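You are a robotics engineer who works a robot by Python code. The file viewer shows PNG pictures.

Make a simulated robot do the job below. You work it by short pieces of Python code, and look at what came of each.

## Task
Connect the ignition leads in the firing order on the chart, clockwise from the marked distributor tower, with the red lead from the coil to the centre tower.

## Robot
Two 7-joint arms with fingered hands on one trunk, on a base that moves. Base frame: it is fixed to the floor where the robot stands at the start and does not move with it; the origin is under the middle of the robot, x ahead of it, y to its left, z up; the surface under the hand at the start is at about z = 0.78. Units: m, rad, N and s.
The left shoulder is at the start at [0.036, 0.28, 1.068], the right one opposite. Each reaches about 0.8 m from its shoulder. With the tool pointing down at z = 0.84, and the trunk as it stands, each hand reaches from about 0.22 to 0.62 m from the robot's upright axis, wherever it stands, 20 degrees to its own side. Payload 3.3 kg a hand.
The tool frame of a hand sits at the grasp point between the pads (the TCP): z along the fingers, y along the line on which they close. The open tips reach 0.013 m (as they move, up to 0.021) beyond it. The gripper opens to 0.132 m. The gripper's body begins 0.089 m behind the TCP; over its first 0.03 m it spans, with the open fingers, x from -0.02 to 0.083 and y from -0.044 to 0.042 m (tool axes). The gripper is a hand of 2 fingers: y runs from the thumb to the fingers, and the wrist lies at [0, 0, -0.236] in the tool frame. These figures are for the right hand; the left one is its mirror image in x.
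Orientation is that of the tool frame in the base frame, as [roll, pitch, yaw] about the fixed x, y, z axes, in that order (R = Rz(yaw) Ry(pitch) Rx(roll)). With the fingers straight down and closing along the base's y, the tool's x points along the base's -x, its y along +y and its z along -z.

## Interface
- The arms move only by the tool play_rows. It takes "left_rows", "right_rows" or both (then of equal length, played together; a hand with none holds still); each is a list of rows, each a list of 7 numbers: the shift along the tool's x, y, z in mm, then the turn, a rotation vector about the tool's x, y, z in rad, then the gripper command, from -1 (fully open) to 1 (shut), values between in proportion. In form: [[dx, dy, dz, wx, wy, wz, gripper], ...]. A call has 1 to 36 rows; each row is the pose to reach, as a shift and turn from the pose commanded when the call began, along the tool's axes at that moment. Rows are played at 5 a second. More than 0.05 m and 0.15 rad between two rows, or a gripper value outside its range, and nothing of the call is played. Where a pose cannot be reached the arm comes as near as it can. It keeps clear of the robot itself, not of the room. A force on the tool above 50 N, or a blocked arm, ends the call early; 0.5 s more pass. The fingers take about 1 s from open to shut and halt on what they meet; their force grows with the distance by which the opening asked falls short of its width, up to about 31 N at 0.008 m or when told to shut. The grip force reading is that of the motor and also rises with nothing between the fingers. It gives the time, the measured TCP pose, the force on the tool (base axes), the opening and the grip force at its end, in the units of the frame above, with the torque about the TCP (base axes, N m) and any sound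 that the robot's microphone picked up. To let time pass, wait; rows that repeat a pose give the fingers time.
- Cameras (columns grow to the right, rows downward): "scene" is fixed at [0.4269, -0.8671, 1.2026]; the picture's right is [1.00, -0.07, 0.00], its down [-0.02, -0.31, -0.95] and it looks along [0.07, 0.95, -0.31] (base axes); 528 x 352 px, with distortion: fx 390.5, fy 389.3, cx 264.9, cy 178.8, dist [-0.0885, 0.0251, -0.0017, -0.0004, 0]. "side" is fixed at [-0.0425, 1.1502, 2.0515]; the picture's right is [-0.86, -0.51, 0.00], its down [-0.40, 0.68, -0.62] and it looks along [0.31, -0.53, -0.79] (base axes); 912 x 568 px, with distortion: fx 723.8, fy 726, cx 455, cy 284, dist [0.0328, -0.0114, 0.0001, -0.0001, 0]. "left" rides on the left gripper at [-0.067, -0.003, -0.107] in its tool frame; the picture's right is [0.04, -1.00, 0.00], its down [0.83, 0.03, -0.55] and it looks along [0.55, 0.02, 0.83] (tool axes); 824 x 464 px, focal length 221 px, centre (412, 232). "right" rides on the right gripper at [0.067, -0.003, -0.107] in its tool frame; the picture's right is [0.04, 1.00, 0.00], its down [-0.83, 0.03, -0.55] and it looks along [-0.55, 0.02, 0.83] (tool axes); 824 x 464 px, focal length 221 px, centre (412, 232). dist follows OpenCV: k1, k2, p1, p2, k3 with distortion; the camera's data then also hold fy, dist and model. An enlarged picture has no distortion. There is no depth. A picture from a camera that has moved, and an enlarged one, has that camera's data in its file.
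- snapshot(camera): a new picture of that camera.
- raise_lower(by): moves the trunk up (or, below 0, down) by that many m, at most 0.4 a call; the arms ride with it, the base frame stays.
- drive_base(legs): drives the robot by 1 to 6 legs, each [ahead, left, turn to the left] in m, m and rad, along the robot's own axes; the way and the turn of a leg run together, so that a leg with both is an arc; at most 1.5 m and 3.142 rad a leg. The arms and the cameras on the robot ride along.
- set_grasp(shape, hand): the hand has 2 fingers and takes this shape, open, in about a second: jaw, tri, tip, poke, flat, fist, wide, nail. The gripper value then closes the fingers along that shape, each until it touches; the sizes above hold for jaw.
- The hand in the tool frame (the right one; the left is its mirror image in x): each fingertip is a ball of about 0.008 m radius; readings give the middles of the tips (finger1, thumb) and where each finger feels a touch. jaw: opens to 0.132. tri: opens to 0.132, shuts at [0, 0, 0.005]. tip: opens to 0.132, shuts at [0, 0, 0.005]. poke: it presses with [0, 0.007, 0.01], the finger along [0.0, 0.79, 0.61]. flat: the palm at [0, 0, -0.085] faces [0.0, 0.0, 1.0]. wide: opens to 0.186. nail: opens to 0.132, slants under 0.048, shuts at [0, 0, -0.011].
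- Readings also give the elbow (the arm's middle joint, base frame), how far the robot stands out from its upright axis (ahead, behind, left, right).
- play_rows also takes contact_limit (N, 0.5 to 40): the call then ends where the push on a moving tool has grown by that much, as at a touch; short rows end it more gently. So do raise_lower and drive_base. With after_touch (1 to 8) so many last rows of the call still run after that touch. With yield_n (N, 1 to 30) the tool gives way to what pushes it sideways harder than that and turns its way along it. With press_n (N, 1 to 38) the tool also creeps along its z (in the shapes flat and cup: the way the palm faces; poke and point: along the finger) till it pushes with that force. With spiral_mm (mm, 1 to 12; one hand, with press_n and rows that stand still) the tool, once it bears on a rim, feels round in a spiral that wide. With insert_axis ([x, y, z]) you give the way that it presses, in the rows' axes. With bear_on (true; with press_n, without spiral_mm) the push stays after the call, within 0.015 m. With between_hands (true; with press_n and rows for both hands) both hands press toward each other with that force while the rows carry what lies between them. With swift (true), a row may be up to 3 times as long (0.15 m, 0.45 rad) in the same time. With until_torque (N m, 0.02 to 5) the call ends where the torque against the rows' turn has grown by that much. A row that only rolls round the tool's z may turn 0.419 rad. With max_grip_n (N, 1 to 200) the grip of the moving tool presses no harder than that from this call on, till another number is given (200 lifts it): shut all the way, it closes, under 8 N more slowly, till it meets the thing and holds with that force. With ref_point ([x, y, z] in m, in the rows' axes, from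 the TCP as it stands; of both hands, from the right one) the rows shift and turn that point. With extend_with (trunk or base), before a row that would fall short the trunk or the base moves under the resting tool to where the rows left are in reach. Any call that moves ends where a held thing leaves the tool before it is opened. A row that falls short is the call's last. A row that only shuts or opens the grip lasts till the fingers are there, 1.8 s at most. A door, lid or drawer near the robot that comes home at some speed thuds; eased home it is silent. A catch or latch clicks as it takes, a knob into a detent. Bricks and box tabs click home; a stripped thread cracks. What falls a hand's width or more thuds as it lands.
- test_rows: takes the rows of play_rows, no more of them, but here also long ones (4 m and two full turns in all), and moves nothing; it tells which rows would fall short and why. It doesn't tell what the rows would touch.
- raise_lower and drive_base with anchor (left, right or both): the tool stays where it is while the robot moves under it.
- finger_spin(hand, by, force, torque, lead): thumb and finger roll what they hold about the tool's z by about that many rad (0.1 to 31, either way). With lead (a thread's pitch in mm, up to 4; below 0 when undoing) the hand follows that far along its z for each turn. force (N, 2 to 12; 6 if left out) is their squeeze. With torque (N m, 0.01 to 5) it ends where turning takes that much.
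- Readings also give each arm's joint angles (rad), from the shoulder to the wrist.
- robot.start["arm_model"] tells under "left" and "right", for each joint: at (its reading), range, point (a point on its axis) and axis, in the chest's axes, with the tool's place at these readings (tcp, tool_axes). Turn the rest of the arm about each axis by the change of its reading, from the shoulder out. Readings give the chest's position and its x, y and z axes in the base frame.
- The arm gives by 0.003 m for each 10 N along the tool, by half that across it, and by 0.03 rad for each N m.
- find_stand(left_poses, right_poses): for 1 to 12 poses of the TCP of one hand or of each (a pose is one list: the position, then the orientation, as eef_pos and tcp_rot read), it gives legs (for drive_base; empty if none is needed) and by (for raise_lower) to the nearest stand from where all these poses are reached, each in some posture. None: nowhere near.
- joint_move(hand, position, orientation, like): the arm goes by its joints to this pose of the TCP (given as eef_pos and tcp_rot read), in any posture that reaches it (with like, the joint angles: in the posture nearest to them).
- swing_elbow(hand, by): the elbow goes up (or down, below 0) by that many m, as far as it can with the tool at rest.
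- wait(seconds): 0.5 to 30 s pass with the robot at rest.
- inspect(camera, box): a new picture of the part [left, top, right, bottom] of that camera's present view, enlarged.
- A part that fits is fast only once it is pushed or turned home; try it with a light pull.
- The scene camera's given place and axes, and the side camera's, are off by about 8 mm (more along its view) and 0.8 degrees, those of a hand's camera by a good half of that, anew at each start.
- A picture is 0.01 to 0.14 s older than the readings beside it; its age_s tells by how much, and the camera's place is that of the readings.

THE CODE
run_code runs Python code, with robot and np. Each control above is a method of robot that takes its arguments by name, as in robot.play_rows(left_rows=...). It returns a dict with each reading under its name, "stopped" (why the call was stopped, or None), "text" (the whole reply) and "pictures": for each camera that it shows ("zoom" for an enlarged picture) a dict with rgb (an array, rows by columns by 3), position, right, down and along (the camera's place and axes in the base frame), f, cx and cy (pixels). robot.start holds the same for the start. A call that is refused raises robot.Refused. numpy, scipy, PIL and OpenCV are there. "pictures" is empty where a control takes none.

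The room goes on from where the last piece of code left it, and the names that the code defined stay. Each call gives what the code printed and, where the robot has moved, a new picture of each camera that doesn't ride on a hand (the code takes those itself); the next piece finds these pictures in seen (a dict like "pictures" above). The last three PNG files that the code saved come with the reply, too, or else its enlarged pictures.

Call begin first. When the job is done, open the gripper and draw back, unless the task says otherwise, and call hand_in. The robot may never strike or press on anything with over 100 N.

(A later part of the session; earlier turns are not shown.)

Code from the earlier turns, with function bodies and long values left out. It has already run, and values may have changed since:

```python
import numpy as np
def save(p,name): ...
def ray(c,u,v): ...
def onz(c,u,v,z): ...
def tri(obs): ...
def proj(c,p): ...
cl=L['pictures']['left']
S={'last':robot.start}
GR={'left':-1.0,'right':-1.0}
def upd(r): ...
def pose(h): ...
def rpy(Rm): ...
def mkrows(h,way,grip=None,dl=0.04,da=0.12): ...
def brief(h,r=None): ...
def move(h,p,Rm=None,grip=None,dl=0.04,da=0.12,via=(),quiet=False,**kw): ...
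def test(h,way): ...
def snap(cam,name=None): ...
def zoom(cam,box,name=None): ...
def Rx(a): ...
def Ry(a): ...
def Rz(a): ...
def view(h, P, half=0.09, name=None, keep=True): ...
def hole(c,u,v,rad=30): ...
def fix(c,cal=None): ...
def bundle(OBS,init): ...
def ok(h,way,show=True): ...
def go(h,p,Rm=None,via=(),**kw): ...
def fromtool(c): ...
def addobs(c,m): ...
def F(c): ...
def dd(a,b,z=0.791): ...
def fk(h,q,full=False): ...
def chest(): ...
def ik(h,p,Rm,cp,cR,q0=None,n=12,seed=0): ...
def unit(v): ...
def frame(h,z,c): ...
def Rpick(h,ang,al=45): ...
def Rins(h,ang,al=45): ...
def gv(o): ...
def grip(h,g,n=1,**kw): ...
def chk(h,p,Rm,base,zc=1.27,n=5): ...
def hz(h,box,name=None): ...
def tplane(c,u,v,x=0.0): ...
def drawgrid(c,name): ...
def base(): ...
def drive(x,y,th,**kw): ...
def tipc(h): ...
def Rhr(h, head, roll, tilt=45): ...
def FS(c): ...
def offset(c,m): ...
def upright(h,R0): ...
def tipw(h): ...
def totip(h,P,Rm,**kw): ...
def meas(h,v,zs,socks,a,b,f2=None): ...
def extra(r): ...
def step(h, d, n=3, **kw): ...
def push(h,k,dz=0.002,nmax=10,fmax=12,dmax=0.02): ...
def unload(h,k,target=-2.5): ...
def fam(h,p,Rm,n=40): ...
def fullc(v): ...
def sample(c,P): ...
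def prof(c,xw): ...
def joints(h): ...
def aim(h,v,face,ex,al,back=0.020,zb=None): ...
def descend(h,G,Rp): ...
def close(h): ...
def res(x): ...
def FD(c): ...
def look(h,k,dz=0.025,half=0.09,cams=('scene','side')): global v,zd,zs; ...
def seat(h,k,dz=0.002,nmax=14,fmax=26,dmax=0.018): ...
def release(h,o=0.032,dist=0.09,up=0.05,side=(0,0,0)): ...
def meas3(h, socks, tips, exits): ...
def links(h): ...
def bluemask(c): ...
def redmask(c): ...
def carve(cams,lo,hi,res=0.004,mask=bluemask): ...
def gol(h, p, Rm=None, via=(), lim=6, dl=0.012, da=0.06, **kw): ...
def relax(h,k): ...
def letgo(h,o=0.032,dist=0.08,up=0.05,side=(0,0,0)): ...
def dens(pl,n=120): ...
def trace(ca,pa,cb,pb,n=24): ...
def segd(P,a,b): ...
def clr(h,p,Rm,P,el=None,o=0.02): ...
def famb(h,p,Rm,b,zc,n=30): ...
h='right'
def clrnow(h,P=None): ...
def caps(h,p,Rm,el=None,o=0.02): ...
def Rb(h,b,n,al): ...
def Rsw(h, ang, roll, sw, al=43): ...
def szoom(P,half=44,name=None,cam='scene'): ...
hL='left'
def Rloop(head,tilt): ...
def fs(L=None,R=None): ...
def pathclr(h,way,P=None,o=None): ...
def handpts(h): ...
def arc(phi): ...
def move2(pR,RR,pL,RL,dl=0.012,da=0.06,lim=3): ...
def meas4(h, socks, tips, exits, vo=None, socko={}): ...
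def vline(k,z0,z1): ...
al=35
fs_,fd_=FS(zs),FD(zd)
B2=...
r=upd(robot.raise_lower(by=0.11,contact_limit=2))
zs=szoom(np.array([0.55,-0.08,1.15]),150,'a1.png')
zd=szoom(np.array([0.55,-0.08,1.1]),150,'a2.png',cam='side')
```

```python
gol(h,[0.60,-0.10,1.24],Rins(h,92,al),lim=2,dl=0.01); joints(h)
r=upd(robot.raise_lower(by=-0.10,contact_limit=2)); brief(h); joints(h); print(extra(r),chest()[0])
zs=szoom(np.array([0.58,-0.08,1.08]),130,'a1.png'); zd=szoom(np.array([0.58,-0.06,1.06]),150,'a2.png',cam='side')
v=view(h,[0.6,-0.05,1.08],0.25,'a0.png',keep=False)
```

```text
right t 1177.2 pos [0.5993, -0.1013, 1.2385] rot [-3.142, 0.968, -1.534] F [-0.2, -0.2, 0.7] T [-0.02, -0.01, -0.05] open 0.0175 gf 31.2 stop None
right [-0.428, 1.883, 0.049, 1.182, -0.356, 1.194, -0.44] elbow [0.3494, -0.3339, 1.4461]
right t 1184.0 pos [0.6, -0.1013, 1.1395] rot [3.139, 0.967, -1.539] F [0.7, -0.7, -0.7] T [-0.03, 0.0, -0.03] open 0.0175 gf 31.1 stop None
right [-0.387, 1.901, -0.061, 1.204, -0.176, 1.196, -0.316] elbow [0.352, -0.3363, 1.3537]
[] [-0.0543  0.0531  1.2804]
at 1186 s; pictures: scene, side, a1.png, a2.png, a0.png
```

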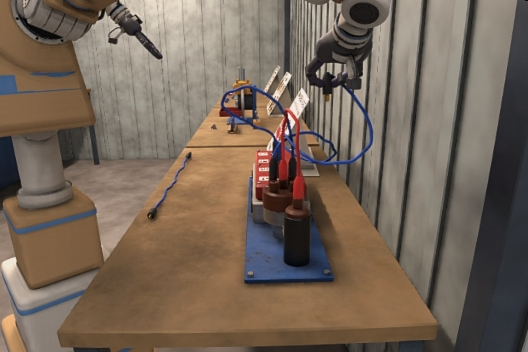

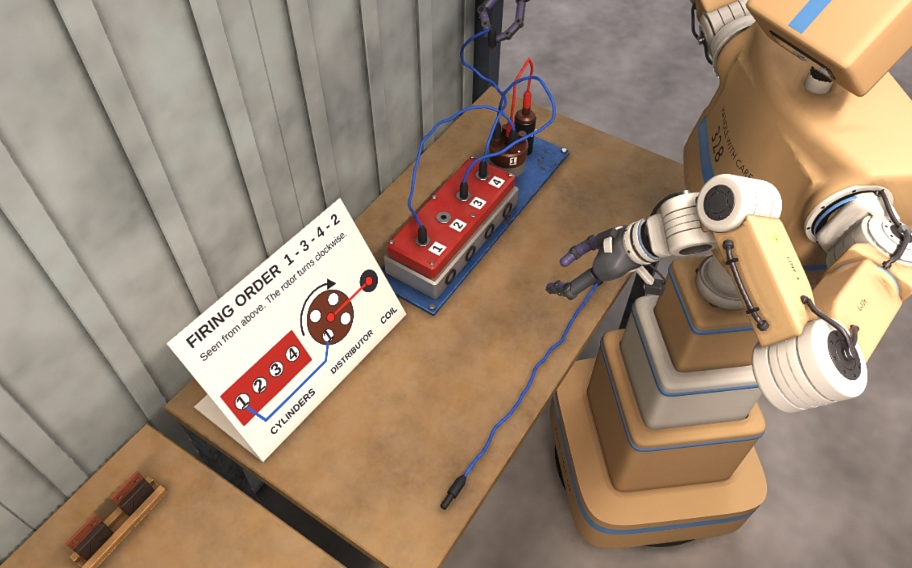

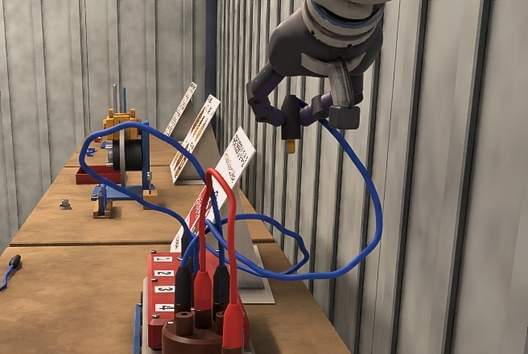

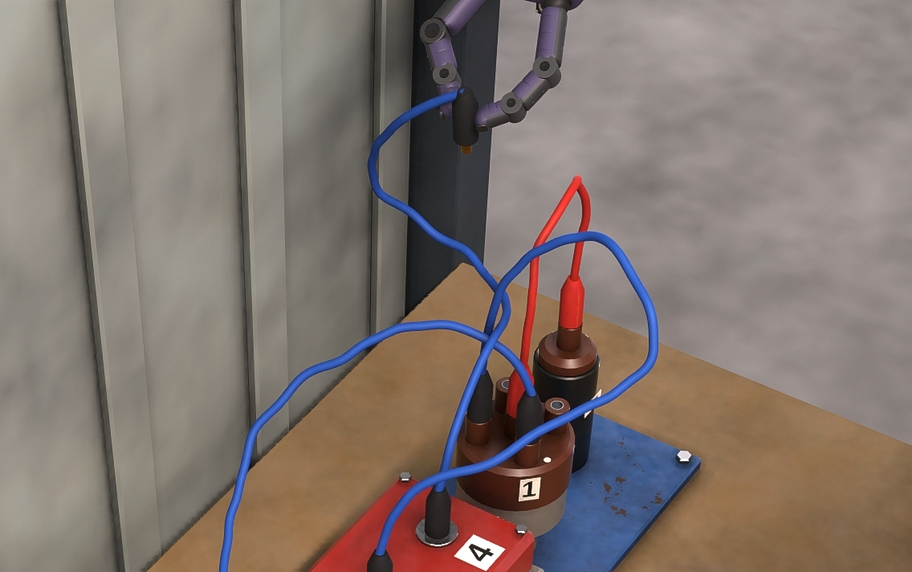

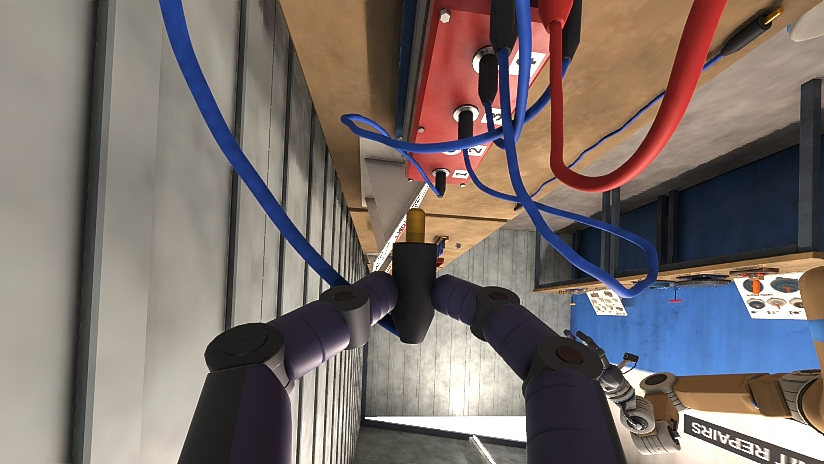

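```python
fs_,fd_=FS(zs),FD(zd)
B2=trace(fs_,[(300,100),(330,128),(360,165),(378,205),(377,240),(358,262),(330,275),(290,277),(255,268),(232,250),(215,228)],fd_,[(460,92),(425,106),(388,130),(372,165),(378,192),(410,212),(437,238),(470,252),(495,285),(506,305),(495,335)],n=12); print(B2.round(3))
r=drive(-0.015,0.03,55,anchor='right',contact_limit=4); joints(h); print(r['text'][-30:])
w=[([0.61,-0.20,1.10],Rins(h,85,al)),([0.62,-0.31,1.02],Rins(h,80,al))]; print(ok(h,w))
for q,Rq in w: gol(h,q,Rq,lim=2,dl=0.01); joints(h)
zs=szoom(np.array([0.58,-0.12,1.03]),130,'a1.png'); zd=szoom(np.array([0.58,-0.12,1.0]),150,'a2.png',cam='side')
v=view(h,[0.6,-0.1,1.0],0.25,'a0.png',keep=False)
```

```text
[[ 0.604 -0.096  1.154]
 [ 0.632 -0.101  1.131]
 [ 0.651 -0.08   1.115]
 [ 0.667 -0.102  1.09 ]
 [ 0.682 -0.112  1.057]
 [ 0.68  -0.125  1.023]
 [ 0.654 -0.138  1.   ]
 [ 0.619 -0.137  0.99 ]
 [ 0.586 -0.123  0.988]
 [ 0.559 -0.097  0.993]
 [ 0.541 -0.067  1.005]
 [ 0.531 -0.033  1.015]]
base [-0.0135, 0.0298, 0.969] stop None L [0.0799, 0.4913, 1.1903] R [0.5999, -0.0991, 1.139]
right [0.871, 2.234, -1.419, 1.656, -0.138, 1.098, -0.38] elbow [0.3677, -0.3446, 1.3856]
0079, 0.9999]]
stops so far: 1
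True
right t 1198.1 pos [0.6085, -0.201, 1.1004] rot [-3.134, 0.962, -1.653] F [-0.1, -0.1, -0.2] T [-0.03, 0.02, 0.01] open 0.0175 gf 31.3 stop None
right [1.021, 2.248, -1.738, 1.422, -0.08, 1.23, -0.496] elbow [0.3519, -0.3612, 1.3601]
right t 1204.0 pos [0.6209, -0.3104, 1.0213] rot [3.14, 0.961, -1.747] F [0.3, 0.0, -0.4] T [0.06, 0.03, -0.02] open 0.0175 gf 31.1 stop None
right [1.511, 2.035, -2.33, 0.726, -0.077, 1.559, -0.665] elbow [0.3885, -0.356, 1.2659]
at 1204 s; pictures: scene, side, a1.png, a2.png, a0.png
```

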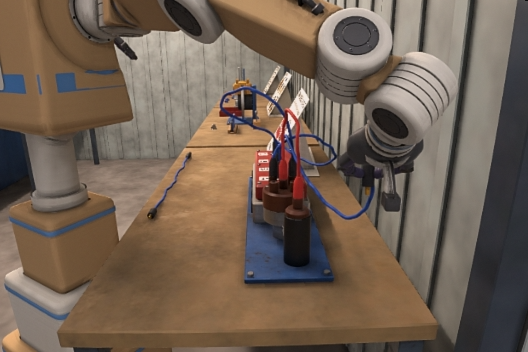

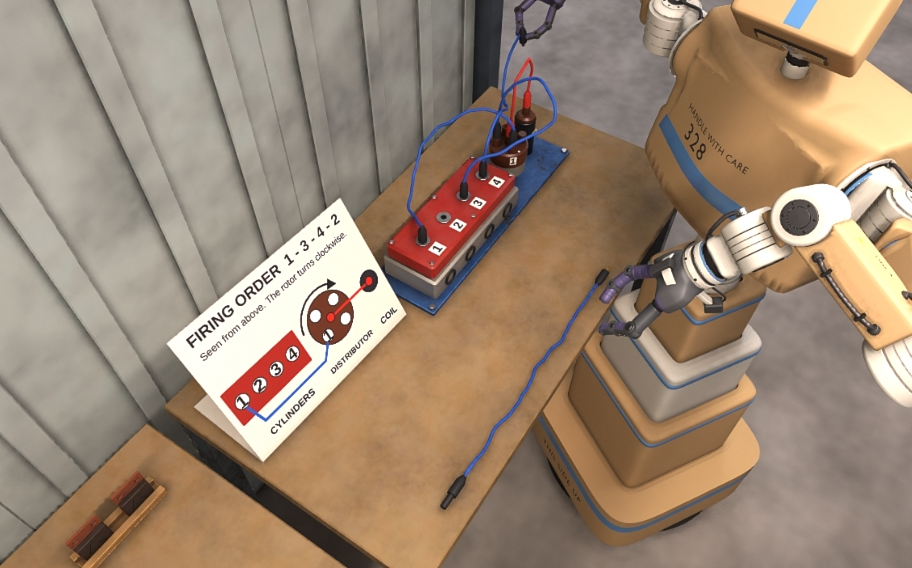

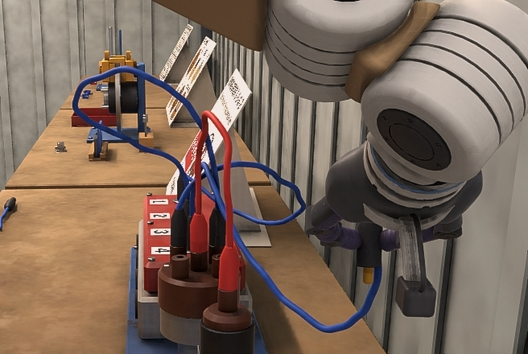

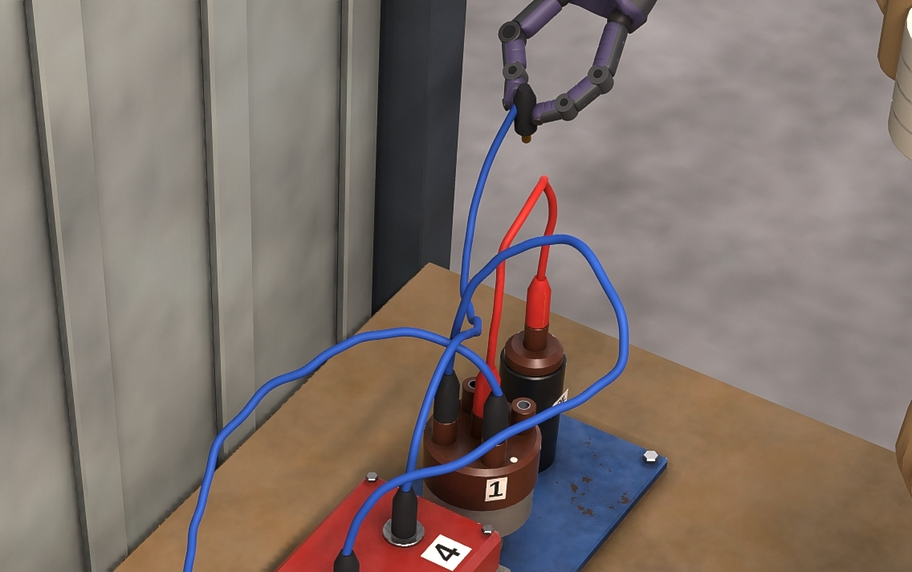

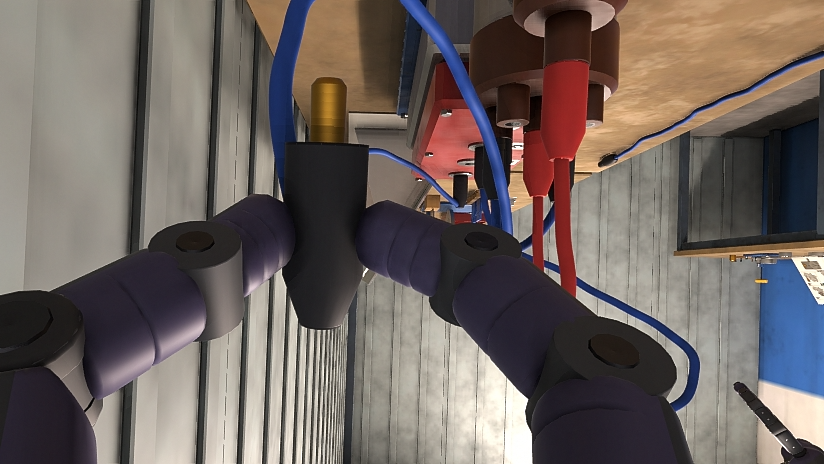

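```python
w=[([0.61,-0.20,1.11],Rins(h,85,al)),([0.60,-0.11,1.23],Rins(h,90,al))]; print(ok(h,w))
for q,Rq in w: gol(h,q,Rq,lim=2,dl=0.01); joints(h)
r=drive(-0.08,0.05,35,anchor='right',contact_limit=4); joints(h); print(r['text'][-30:])
r=upd(robot.raise_lower(by=0.09,contact_limit=2)); brief(h); print(extra(r),chest()[0])
gol(h,[0.50,-0.10,1.35],Rins(h,88,al),lim=2,dl=0.01); joints(h)
gol(h,[0.40,-0.13,1.34],Rins(h,86,al),lim=2,dl=0.01); joints(h)
zs=szoom(np.array([0.48,-0.08,1.1]),140,'a1.png'); zd=szoom(np.array([0.48,-0.08,1.08]),150,'a2.png',cam='side')
```

```text
True
right t 1210.1 pos [0.6109, -0.1988, 1.1088] rot [3.136, 0.957, -1.664] F [0.1, -0.6, -1.2] T [0.02, -0.03, 0.0] open 0.0175 gf 30.9 stop None
right [0.997, 2.253, -1.698, 1.428, -0.094, 1.234, -0.475] elbow [0.3524, -0.3582, 1.367]
right t 1216.6 pos [0.599, -0.1095, 1.2298] rot [3.14, 0.964, -1.568] F [-0.8, 0.1, -0.1] T [-0.02, 0.02, -0.01] open 0.0175 gf 30.9 stop None
right [0.831, 2.374, -1.204, 1.628, -0.178, 1.23, -0.215] elbow [0.3338, -0.3448, 1.4167]
base [-0.0785, 0.0509, 0.61] stop None L [0.1699, 0.4522, 1.1902] R [0.6, -0.1092, 1.2287]
right [-0.579, 2.049, 0.159, 0.944, 0.045, 1.396, 0.014] elbow [0.326, -0.3174, 1.3788]
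0056, 0.9999]]
stops so far: 1
right t 1227.9 pos [0.6006, -0.1081, 1.3186] rot [3.14, 0.965, -1.57] F [-0.2, -0.7, 0.1] T [0.01, -0.02, -0.03] open 0.0175 gf 30.8 stop None
[] [-0.0765  0.0523  1.3691]
right t 1232.5 pos [0.4977, -0.1006, 1.3515] rot [-3.14, 0.955, -1.6] F [0.1, -0.6, 1.2] T [-0.01, 0.03, 0.0] open 0.0175 gf 30.6 stop None
right [0.244, 2.129, -0.412, 1.613, -0.166, 1.108, -0.019] elbow [0.2368, -0.3772, 1.5197]
right t 1236.9 pos [0.4005, -0.1286, 1.3388] rot [-3.141, 0.966, -1.647] F [-0.9, -0.9, 1.0] T [0.01, -0.01, -0.06] open 0.0175 gf 30.6 stop None
right [0.768, 2.323, -0.848, 2.037, -0.19, 1.012, -0.033] elbow [0.1336, -0.4184, 1.5182]
at 1237 s; pictures: scene, side, a1.png, a2.png
```

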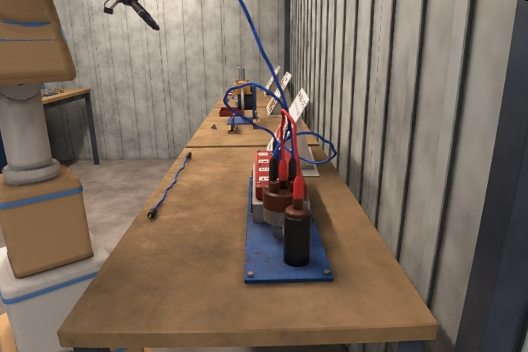

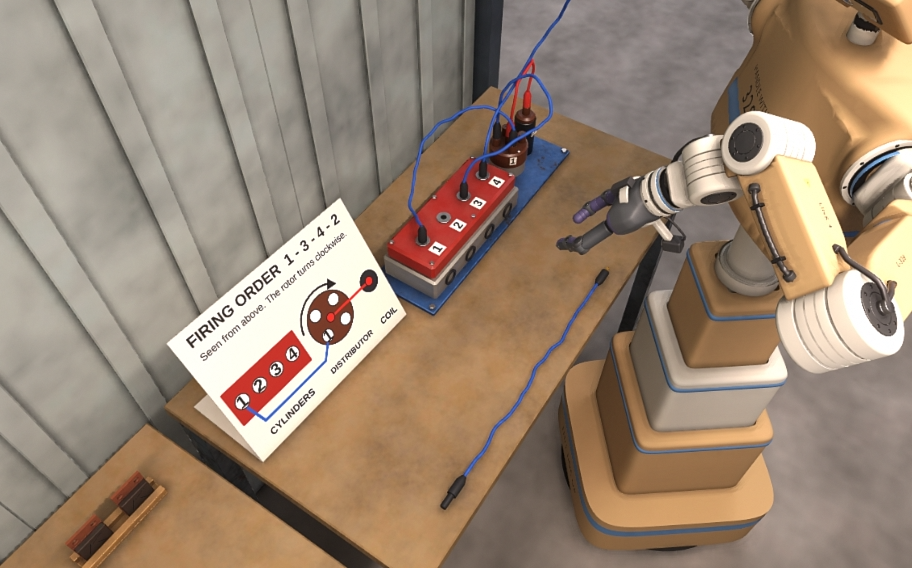

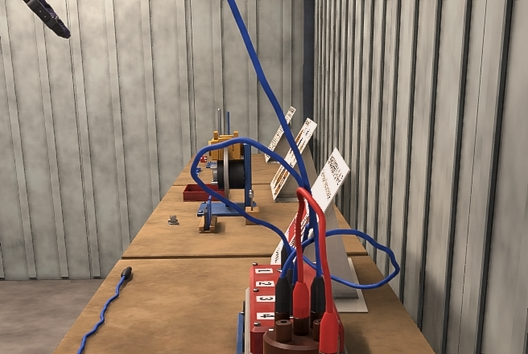

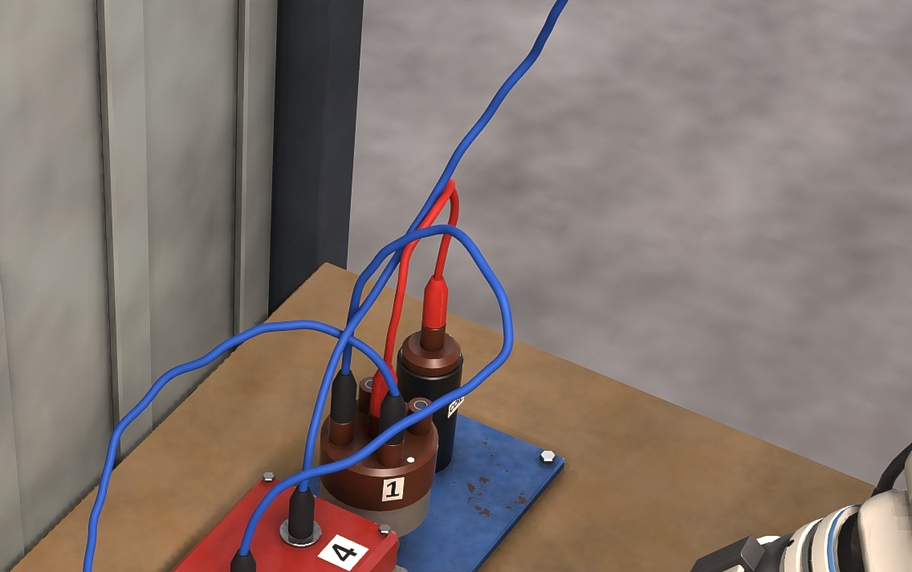

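```python
gol(h,[0.39,-0.09,1.335],Rins(h,86,al),lim=2,dl=0.01)
r=drive(-0.18,0.06,35,contact_limit=2.5); print(extra(r))
r=upd(robot.raise_lower(by=-0.06,contact_limit=2)); brief(h)
r=drive(-0.27,0.08,35,contact_limit=2.5); print(extra(r))
r=upd(robot.raise_lower(by=-0.06,contact_limit=2)); brief(h); print(chest()[0])
zs=szoom(np.array([0.42,-0.08,1.08]),150,'a1.png'); zd=szoom(np.array([0.42,-0.04,1.05]),150,'a2.png',cam='side')
```

```text
right t 1239.0 pos [0.3903, -0.0913, 1.3363] rot [3.139, 0.961, -1.642] F [-0.4, 0.4, -1.2] T [-0.04, 0.02, -0.01] open 0.0175 gf 31.2 stop None
base [-0.1819, 0.0609, 0.607] stop None L [0.0659, 0.4618, 1.28] R [0.2865, -0.0822, 1.3356]
[]
right t 1246.0 pos [0.2879, -0.0828, 1.2754] rot [3.139, 0.962, -1.643] F [0.3, 0.0, -0.1] T [-0.03, 0.0, -0.03] open 0.0175 gf 30.4 stop None
base [-0.2699, 0.0797, 0.613] stop None L [-0.0223, 0.4791, 1.2188] R [0.1988, -0.0639, 1.2757]
[]
right t 1252.9 pos [0.198, -0.0637, 1.2157] rot [3.139, 0.962, -1.643] F [-0.9, 0.0, -1.0] T [0.0, -0.04, -0.02] open 0.0175 gf 31.3 stop None
[-0.2679  0.0802  1.2543]
at 1253 s; pictures: scene, side, a1.png, a2.png
```

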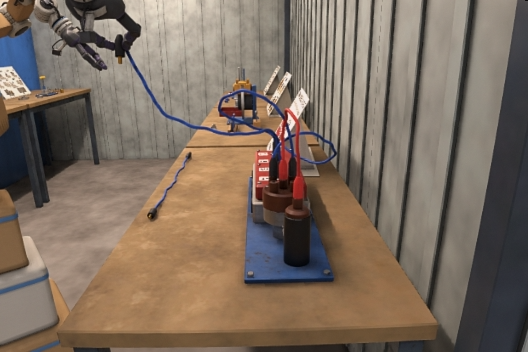

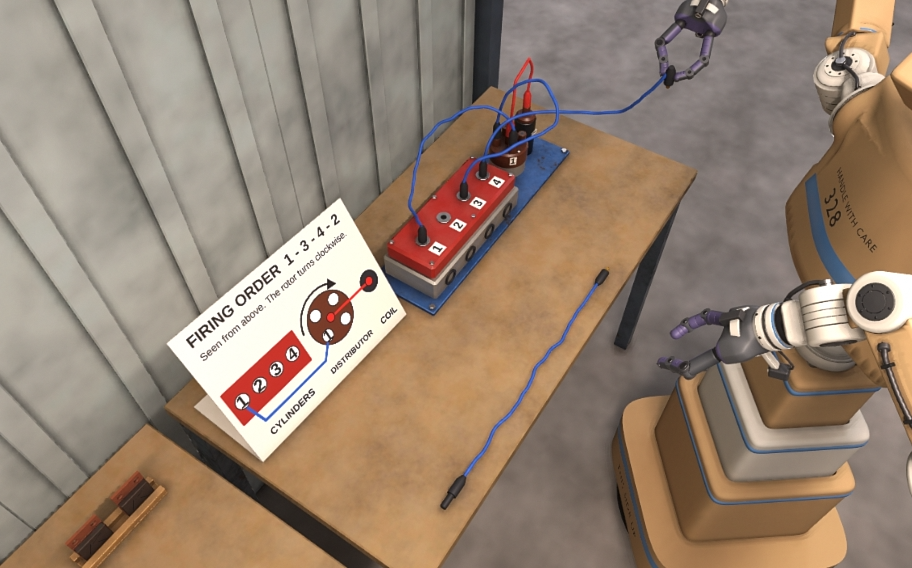

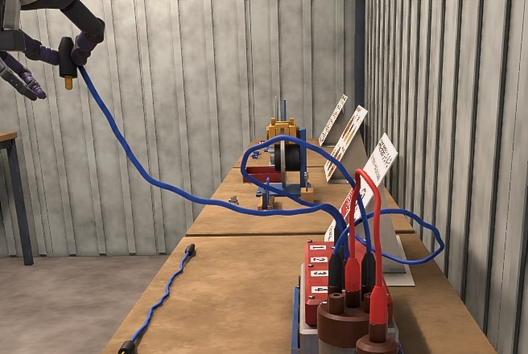

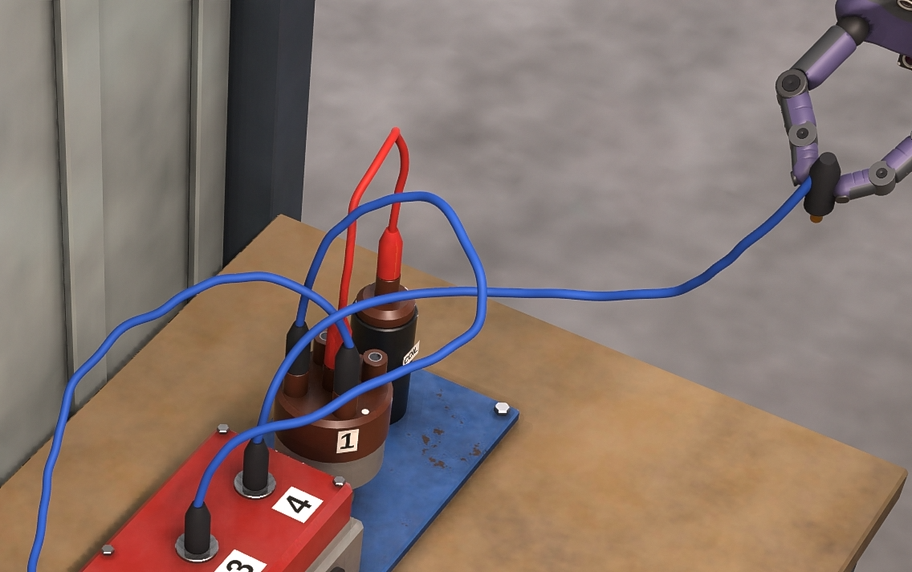

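```python
gol(h,[0.24,-0.10,1.21],Rins(h,80,al),lim=2.5); joints(h)
r=drive(-0.22,-0.04,10,anchor='right',contact_limit=4); joints(h); joints(hL); print(r['text'][-30:], chest()[0])
zs=szoom(np.array([0.38,-0.08,1.08]),150,'a1.png'); zd=szoom(np.array([0.38,-0.04,1.05]),150,'a2.png',cam='side')
vl=view(hL,[0.33,-0.08,1.05],0.3,'a0.png',keep=False)
```

```text
right t 1255.6 pos [0.2399, -0.1001, 1.2093] rot [3.141, 0.964, -1.748] F [0.3, -0.6, 0.4] T [0.02, -0.02, -0.03] open 0.0175 gf 31.2 stop None
right [0.951, 2.161, -0.812, 2.005, -0.534, 0.88, -0.11] elbow [-0.0304, -0.4033, 1.3531]
base [-0.2188, -0.0381, 0.177] stop None L [0.1733, 0.2194, 1.1604] R [0.2406, -0.0997, 1.2097]
right [-0.583, 2.372, 0.59, 1.92, -0.033, 0.518, 0.321] elbow [0.0212, -0.4764, 1.4246]
left [1.84, 0.812, -1.194, 2.199, -1.459, -0.049, 0.866] elbow [-0.075, 0.4686, 1.3207]
0025, 0.9999]]
stops so far: 1 [-0.2163 -0.0376  1.2549]
at 1263 s; pictures: scene, side, a1.png, a2.png, a0.png
```

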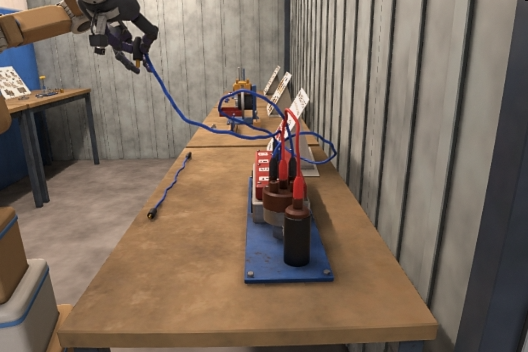

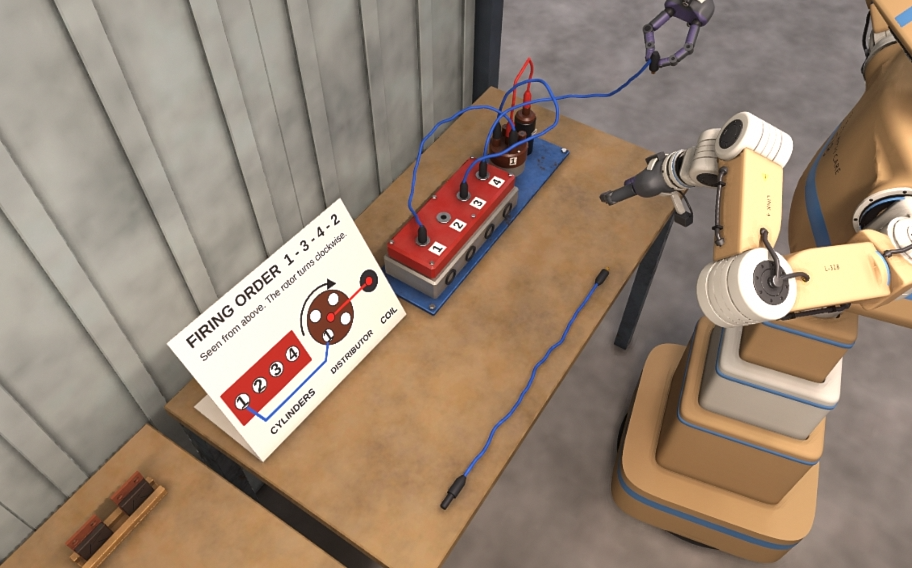

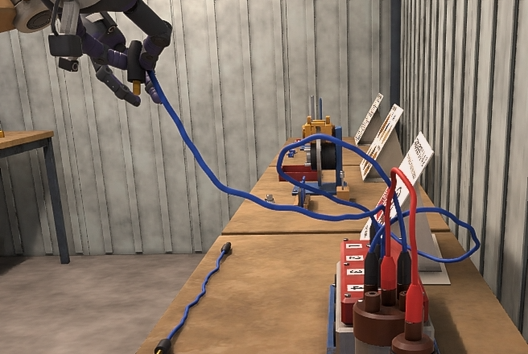

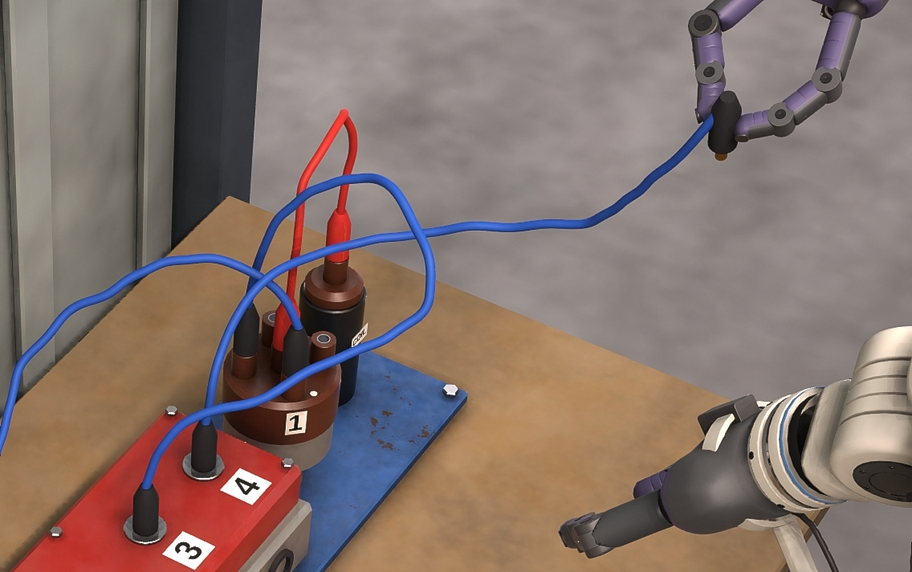

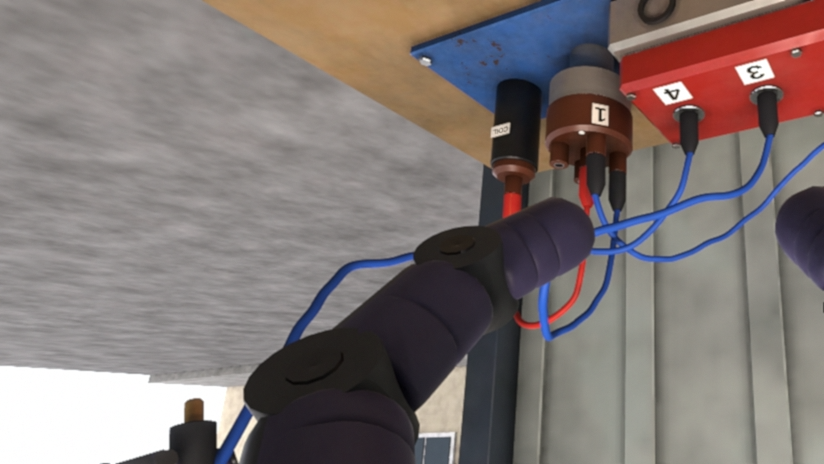

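```python
gol(h,[0.26,-0.11,1.245],Rins(h,80,al),lim=2.5)
grip(hL,gv(0.06),2)
wayL=[([0.19,0.12,1.09],Rloop(-35,58)),([0.26,-0.04,1.07],Rloop(-40,68))]; print(ok(hL,wayL)); pathclr(hL,wayL); pathclr(hL,wayL,handpts(h))
for q,Rq in wayL: gol(hL,q,Rq,lim=3,dl=0.015); joints(hL)
zs=szoom(np.array([0.35,-0.08,1.1]),130,'a1.png'); zd=szoom(np.array([0.38,-0.04,1.08]),150,'a2.png',cam='side')
vl=view(hL,[0.32,-0.11,1.09],0.2,'a0.png',keep=False)
```

```text
right t 1265.3 pos [0.2588, -0.1116, 1.2442] rot [-3.141, 0.964, -1.746] F [0.4, 0.9, -0.2] T [-0.01, -0.03, -0.04] open 0.0174 gf 31.2 stop None
left t 1266.2 pos [0.1733, 0.2194, 1.1604] rot [3.141, -0.695, -0.398] F [0.4, -0.2, -0.6] T [0.01, 0.02, 0.01] open 0.0587 gf 0.1 stop None
  tips [[0.0004, 0.0368, 0.0049], [0.0004, -0.0384, 0.0047]]
True
path clearance [(0.204, 'ttip'), (0.089, 'tmid')]
path clearance [(0.245, 'fmid'), (0.159, 'fmid')]
left t 1271.7 pos [0.1902, 0.12, 1.0884] rot [-3.14, -1.012, -0.61] F [-0.1, 0.2, 0.0] T [-0.05, 0.0, 0.03] open 0.0589 gf 0.0 stop None
left [1.445, 0.819, -1.356, 2.325, -0.841, -0.586, 0.436] elbow [-0.068, 0.4657, 1.2327]
left t 1279.1 pos [0.261, -0.0413, 1.0697] rot [-3.141, -1.185, -0.702] F [-0.7, 0.2, -0.4] T [-0.02, -0.02, 0.0] open 0.0589 gf 0.0 stop None
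left [1.225, 0.323, -1.412, 1.859, -0.38, -0.71, -0.093] elbow [0.0049, 0.3529, 1.1576]
at 1279 s; pictures: scene, side, a1.png, a2.png, a0.png
```

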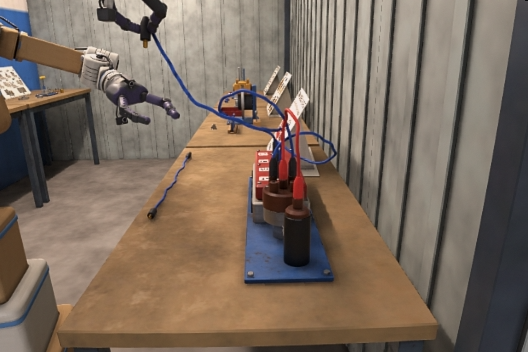

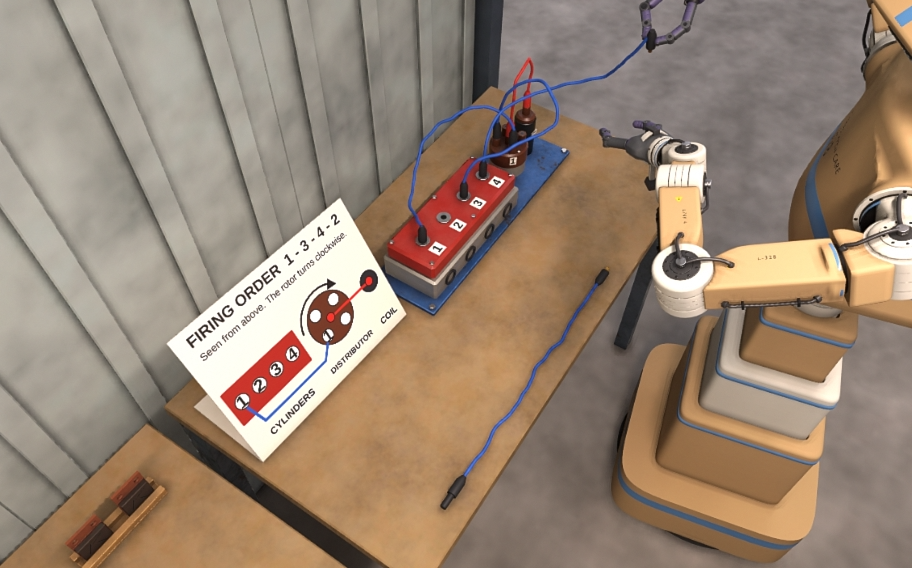

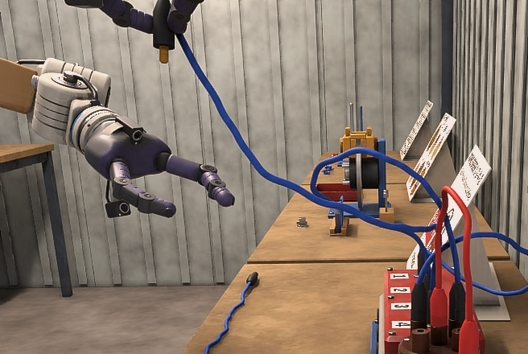

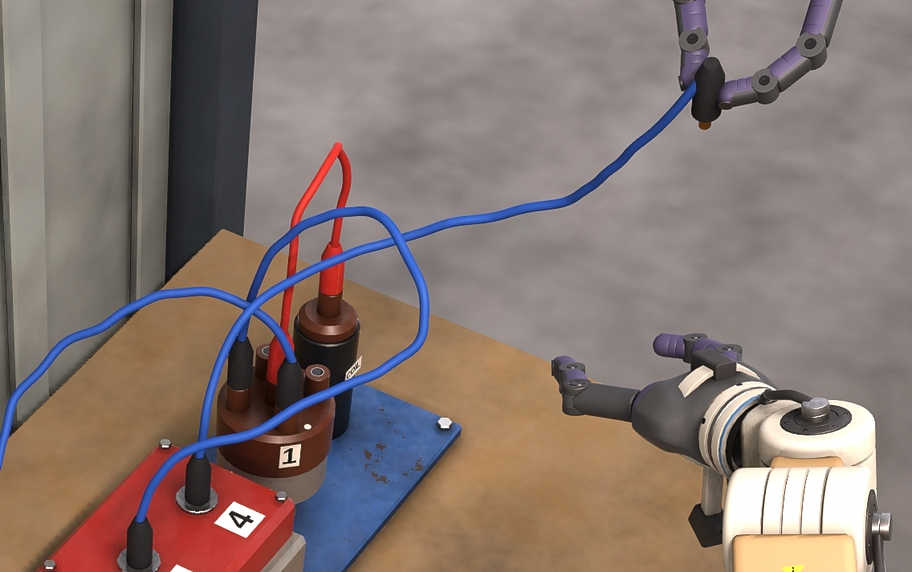

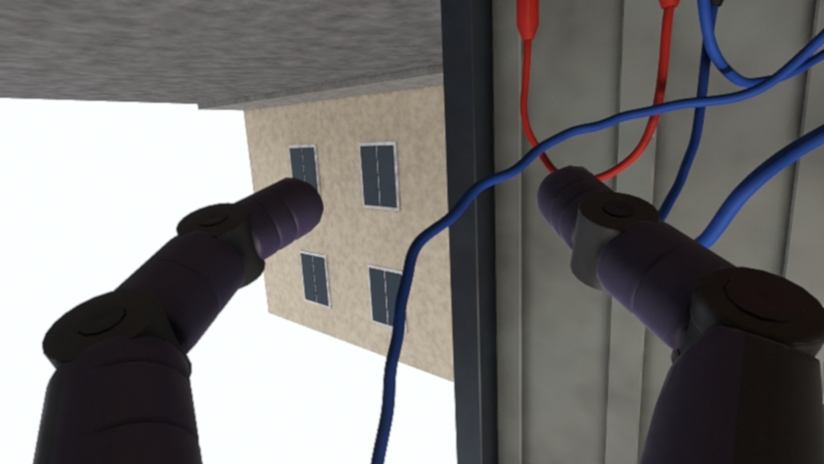

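```python
import inspect as _i
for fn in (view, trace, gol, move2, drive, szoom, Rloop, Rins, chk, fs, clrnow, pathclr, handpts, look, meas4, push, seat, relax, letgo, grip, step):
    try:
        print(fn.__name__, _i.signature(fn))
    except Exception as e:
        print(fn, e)
print(pose('right')[0], pose('left')[0], base())
vl=view(hL,'vl')
```

```text
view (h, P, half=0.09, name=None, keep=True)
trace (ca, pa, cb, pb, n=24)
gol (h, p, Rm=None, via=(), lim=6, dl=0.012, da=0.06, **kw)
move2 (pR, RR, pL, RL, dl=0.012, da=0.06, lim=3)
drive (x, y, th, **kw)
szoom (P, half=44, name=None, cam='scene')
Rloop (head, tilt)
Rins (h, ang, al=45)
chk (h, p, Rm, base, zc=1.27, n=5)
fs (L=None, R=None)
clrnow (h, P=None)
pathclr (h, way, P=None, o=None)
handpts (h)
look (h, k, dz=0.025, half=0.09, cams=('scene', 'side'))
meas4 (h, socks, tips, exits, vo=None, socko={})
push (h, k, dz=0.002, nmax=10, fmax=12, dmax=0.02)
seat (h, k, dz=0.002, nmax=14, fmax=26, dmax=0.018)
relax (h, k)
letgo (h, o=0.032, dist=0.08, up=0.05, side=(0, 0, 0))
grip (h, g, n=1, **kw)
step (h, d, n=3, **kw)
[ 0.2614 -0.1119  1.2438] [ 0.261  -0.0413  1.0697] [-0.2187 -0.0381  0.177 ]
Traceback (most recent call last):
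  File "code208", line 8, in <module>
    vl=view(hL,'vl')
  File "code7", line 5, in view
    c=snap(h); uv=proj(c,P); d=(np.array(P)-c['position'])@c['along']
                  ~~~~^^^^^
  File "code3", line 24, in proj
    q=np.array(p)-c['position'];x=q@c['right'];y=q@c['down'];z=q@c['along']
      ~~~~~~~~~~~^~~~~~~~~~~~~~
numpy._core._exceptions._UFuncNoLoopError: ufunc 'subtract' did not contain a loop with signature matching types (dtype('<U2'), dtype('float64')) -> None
at 1279 s; pictures: none, as the robot has not moved
```

```python
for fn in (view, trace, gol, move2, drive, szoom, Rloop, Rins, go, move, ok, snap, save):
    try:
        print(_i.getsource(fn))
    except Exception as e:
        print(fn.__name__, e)
cl=snap(hL); save(cl['rgb'],'cl.png')
zs=szoom([0.33,-0.1,1.1],110,'zs.png')
zd=szoom([0.38,-0.05,1.05],110,'zd.png','side')
```

```text
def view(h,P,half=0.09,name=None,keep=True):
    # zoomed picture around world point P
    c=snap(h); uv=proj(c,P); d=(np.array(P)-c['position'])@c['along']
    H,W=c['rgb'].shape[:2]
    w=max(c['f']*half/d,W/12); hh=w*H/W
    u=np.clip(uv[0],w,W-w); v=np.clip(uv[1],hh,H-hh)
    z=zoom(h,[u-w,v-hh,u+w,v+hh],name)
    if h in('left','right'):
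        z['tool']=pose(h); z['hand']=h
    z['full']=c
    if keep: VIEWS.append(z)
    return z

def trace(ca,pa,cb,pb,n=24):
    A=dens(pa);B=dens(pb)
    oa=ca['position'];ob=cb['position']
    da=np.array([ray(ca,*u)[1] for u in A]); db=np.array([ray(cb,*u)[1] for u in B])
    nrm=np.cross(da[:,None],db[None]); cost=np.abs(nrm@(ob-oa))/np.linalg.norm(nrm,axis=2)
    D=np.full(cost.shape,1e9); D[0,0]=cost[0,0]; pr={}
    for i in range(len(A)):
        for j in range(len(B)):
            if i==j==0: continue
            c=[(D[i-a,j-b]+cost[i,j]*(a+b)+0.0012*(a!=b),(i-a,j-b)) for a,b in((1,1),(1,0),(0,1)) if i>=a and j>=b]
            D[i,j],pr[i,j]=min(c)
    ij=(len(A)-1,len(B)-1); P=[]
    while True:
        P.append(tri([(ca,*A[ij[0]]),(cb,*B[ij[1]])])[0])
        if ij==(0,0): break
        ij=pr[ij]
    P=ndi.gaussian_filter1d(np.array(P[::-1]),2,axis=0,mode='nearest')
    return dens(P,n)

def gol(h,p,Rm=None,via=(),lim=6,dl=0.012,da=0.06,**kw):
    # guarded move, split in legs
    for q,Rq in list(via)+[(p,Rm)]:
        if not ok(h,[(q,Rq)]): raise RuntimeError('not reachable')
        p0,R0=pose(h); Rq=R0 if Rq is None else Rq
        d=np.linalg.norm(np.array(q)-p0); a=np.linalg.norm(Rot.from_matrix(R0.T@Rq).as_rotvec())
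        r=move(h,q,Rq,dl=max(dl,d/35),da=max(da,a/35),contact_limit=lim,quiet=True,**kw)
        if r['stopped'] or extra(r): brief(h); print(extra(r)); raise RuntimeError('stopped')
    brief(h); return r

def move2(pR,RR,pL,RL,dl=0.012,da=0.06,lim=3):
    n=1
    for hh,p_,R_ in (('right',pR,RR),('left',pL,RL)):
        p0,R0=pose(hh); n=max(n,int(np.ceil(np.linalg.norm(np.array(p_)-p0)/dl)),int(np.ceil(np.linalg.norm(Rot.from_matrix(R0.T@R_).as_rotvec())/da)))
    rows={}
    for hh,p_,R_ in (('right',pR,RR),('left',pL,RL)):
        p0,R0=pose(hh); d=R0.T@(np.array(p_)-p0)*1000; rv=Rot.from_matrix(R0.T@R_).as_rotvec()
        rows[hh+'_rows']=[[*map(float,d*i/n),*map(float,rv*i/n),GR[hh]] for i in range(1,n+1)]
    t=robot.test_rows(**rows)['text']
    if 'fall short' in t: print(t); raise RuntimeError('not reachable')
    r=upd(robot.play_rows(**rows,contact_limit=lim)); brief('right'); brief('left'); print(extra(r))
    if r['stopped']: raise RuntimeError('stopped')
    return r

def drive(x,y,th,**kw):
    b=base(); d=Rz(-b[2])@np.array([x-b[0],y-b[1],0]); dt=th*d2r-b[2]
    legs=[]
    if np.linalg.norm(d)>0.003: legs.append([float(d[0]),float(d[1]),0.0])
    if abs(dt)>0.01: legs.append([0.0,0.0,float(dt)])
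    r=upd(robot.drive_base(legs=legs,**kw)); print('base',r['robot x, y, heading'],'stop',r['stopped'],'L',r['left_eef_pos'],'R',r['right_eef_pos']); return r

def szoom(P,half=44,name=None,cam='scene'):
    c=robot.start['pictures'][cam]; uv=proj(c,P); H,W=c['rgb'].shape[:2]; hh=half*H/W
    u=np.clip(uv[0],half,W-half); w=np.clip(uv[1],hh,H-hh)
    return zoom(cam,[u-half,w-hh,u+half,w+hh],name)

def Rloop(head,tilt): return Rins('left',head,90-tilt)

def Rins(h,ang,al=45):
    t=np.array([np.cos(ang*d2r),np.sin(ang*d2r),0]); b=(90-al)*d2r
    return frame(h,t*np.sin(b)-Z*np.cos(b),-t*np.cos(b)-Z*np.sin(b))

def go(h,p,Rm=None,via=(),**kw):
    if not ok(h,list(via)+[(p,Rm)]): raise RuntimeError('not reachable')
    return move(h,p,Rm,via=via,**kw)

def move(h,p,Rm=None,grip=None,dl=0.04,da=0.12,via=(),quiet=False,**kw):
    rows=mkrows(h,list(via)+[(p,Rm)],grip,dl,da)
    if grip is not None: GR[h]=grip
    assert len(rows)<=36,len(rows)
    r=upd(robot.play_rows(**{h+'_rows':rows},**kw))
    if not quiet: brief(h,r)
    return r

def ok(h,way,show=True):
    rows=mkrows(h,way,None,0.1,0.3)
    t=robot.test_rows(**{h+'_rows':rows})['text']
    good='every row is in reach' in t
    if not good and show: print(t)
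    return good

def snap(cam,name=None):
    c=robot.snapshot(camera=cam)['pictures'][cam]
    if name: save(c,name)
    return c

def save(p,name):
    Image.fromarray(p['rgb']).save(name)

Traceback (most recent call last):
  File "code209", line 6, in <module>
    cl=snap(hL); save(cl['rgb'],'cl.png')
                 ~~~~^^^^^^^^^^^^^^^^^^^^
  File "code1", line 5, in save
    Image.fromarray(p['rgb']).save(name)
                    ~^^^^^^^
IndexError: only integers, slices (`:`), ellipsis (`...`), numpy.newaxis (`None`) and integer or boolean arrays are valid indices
at 1279 s; pictures: none, as the robot has not moved
```

```python
cl=snap(hL,'cl.png')
zs=szoom([0.33,-0.1,1.1],130,'zs.png')
zd=szoom([0.38,-0.05,1.05],130,'zd.png','side')
```

```text
at 1279 s; pictures: cl.png, zs.png, zd.png
```

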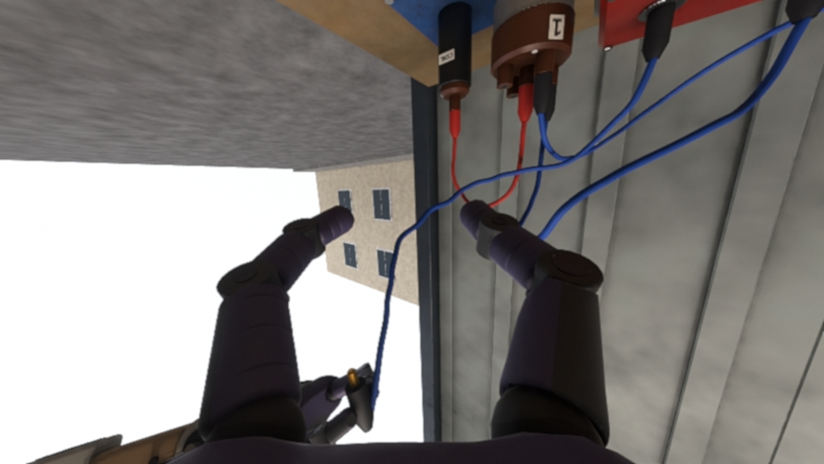

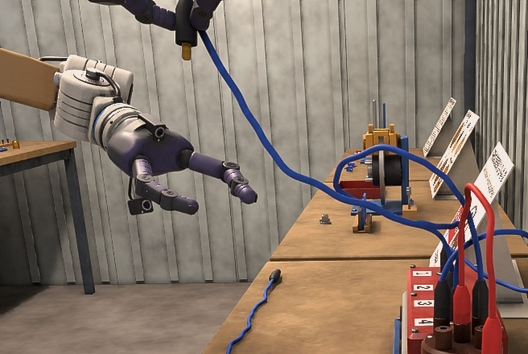

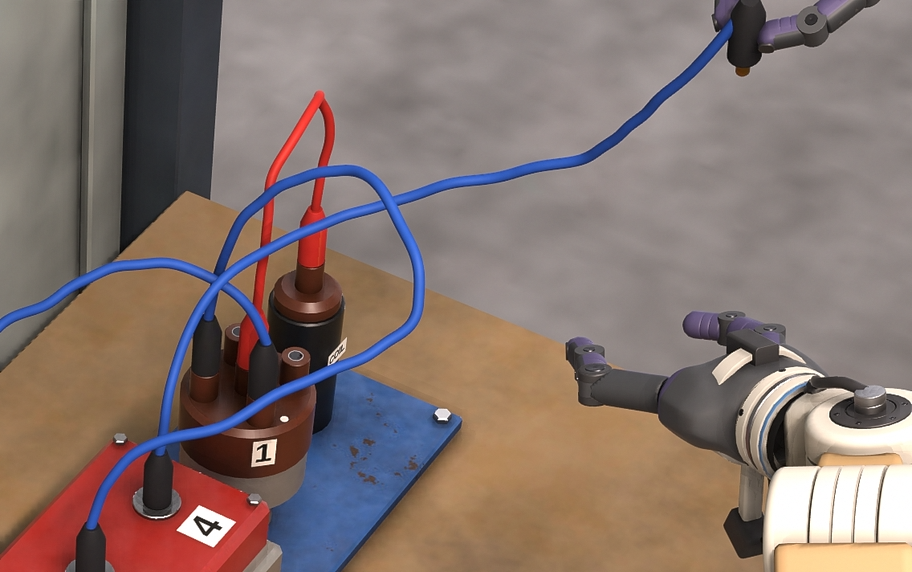

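```python
np.set_printoptions(precision=4,suppress=True,linewidth=150)
B2=trace(zs,[(201,32),(217,65),(238,95),(262,135),(287,170),(320,187),(360,203),(400,215),(435,229),(455,250)],zd,[(730,25),(700,55),(660,95),(620,135),(585,158),(520,170),(450,183),(390,203),(330,220),(270,245),(215,285),(195,318)],n=20)
print(B2)
print([tuple(np.round(proj(cl,p)).astype(int)) for p in B2])
print(pose(hL)); print(GR, S['last']['left_gripper_opening'] if 'left_gripper_opening' in S['last'] else S['last'].keys())
```

```text
[[ 0.2718 -0.1045  1.2356]
 [ 0.2706 -0.0807  1.2365]
 [ 0.2782 -0.0766  1.2205]
 [ 0.289  -0.0787  1.2001]
 [ 0.3007 -0.0736  1.1799]
 [ 0.3125 -0.0792  1.1603]
 [ 0.3243 -0.089   1.142 ]
 [ 0.3369 -0.101   1.1257]
 [ 0.3513 -0.1123  1.1107]
 [ 0.3721 -0.1116  1.0988]
 [ 0.3932 -0.1078  1.0884]
 [ 0.4143 -0.1022  1.0787]
 [ 0.4329 -0.0897  1.0705]
 [ 0.4518 -0.0773  1.0625]
 [ 0.4717 -0.0679  1.0531]
 [ 0.4897 -0.0555  1.0435]
 [ 0.5076 -0.053   1.0285]
 [ 0.5203 -0.0405  1.0151]
 [ 0.5249 -0.0175  1.0105]
 [ 0.5266  0.0056  1.0047]]
[(np.int64(374), np.int64(393)), (np.int64(390), np.int64(410)), (np.int64(399), np.int64(392)), (np.int64(405), np.int64(363)), (np.int64(417), np.int64(338)), (np.int64(419), np.int64(310)), (np.int64(419), np.int64(285)), (np.int64(417), np.int64(263)), (np.int64(417), np.int64(245)), (np.int64(429), np.int64(232)), (np.int64(441), np.int64(221)), (np.int64(454), np.int64(211)), (np.int64(470), np.int64(204)), (np.int64(486), np.int64(196)), (np.int64(499), np.int64(189)), (np.int64(513), np.int64(181)), (np.int64(520), np.int64(170)), (np.int64(533), np.int64(159)), (np.int64(553), np.int64(154)), (np.int64(575), np.int64(147))]
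(array([ 0.261 , -0.0413,  1.0697]), array([[ 0.2873, -0.6453,  0.7078],
       [-0.243 , -0.7639, -0.5978],
       [ 0.9265, -0.0002, -0.3763]]))
{'left': 0.09090909090909094, 'right': 1.0} dict_keys(['stopped', 'text', 'time', 'left_eef_pos', 'left_tcp_rot', 'left_wrist_force', 'left_ft_torque', 'left_opening', 'left_finger_force', 'left_shape', 'left_fingertips', 'left_joint angles', 'left_elbow', 'right_eef_pos', 'right_tcp_rot', 'right_wrist_force', 'right_ft_torque', 'right_opening', 'right_finger_force', 'right_shape', 'right_fingertips', 'right_touch', 'right_joint angles', 'right_elbow', "left joints allow a turn about the tool's z of", 'trunk travel left (down, up)', 'robot x, y, heading', 'stands out', 'chest position', 'chest axes', 'stops so far', 'pictures'])
at 1279 s; pictures: none, as the robot has not moved
```

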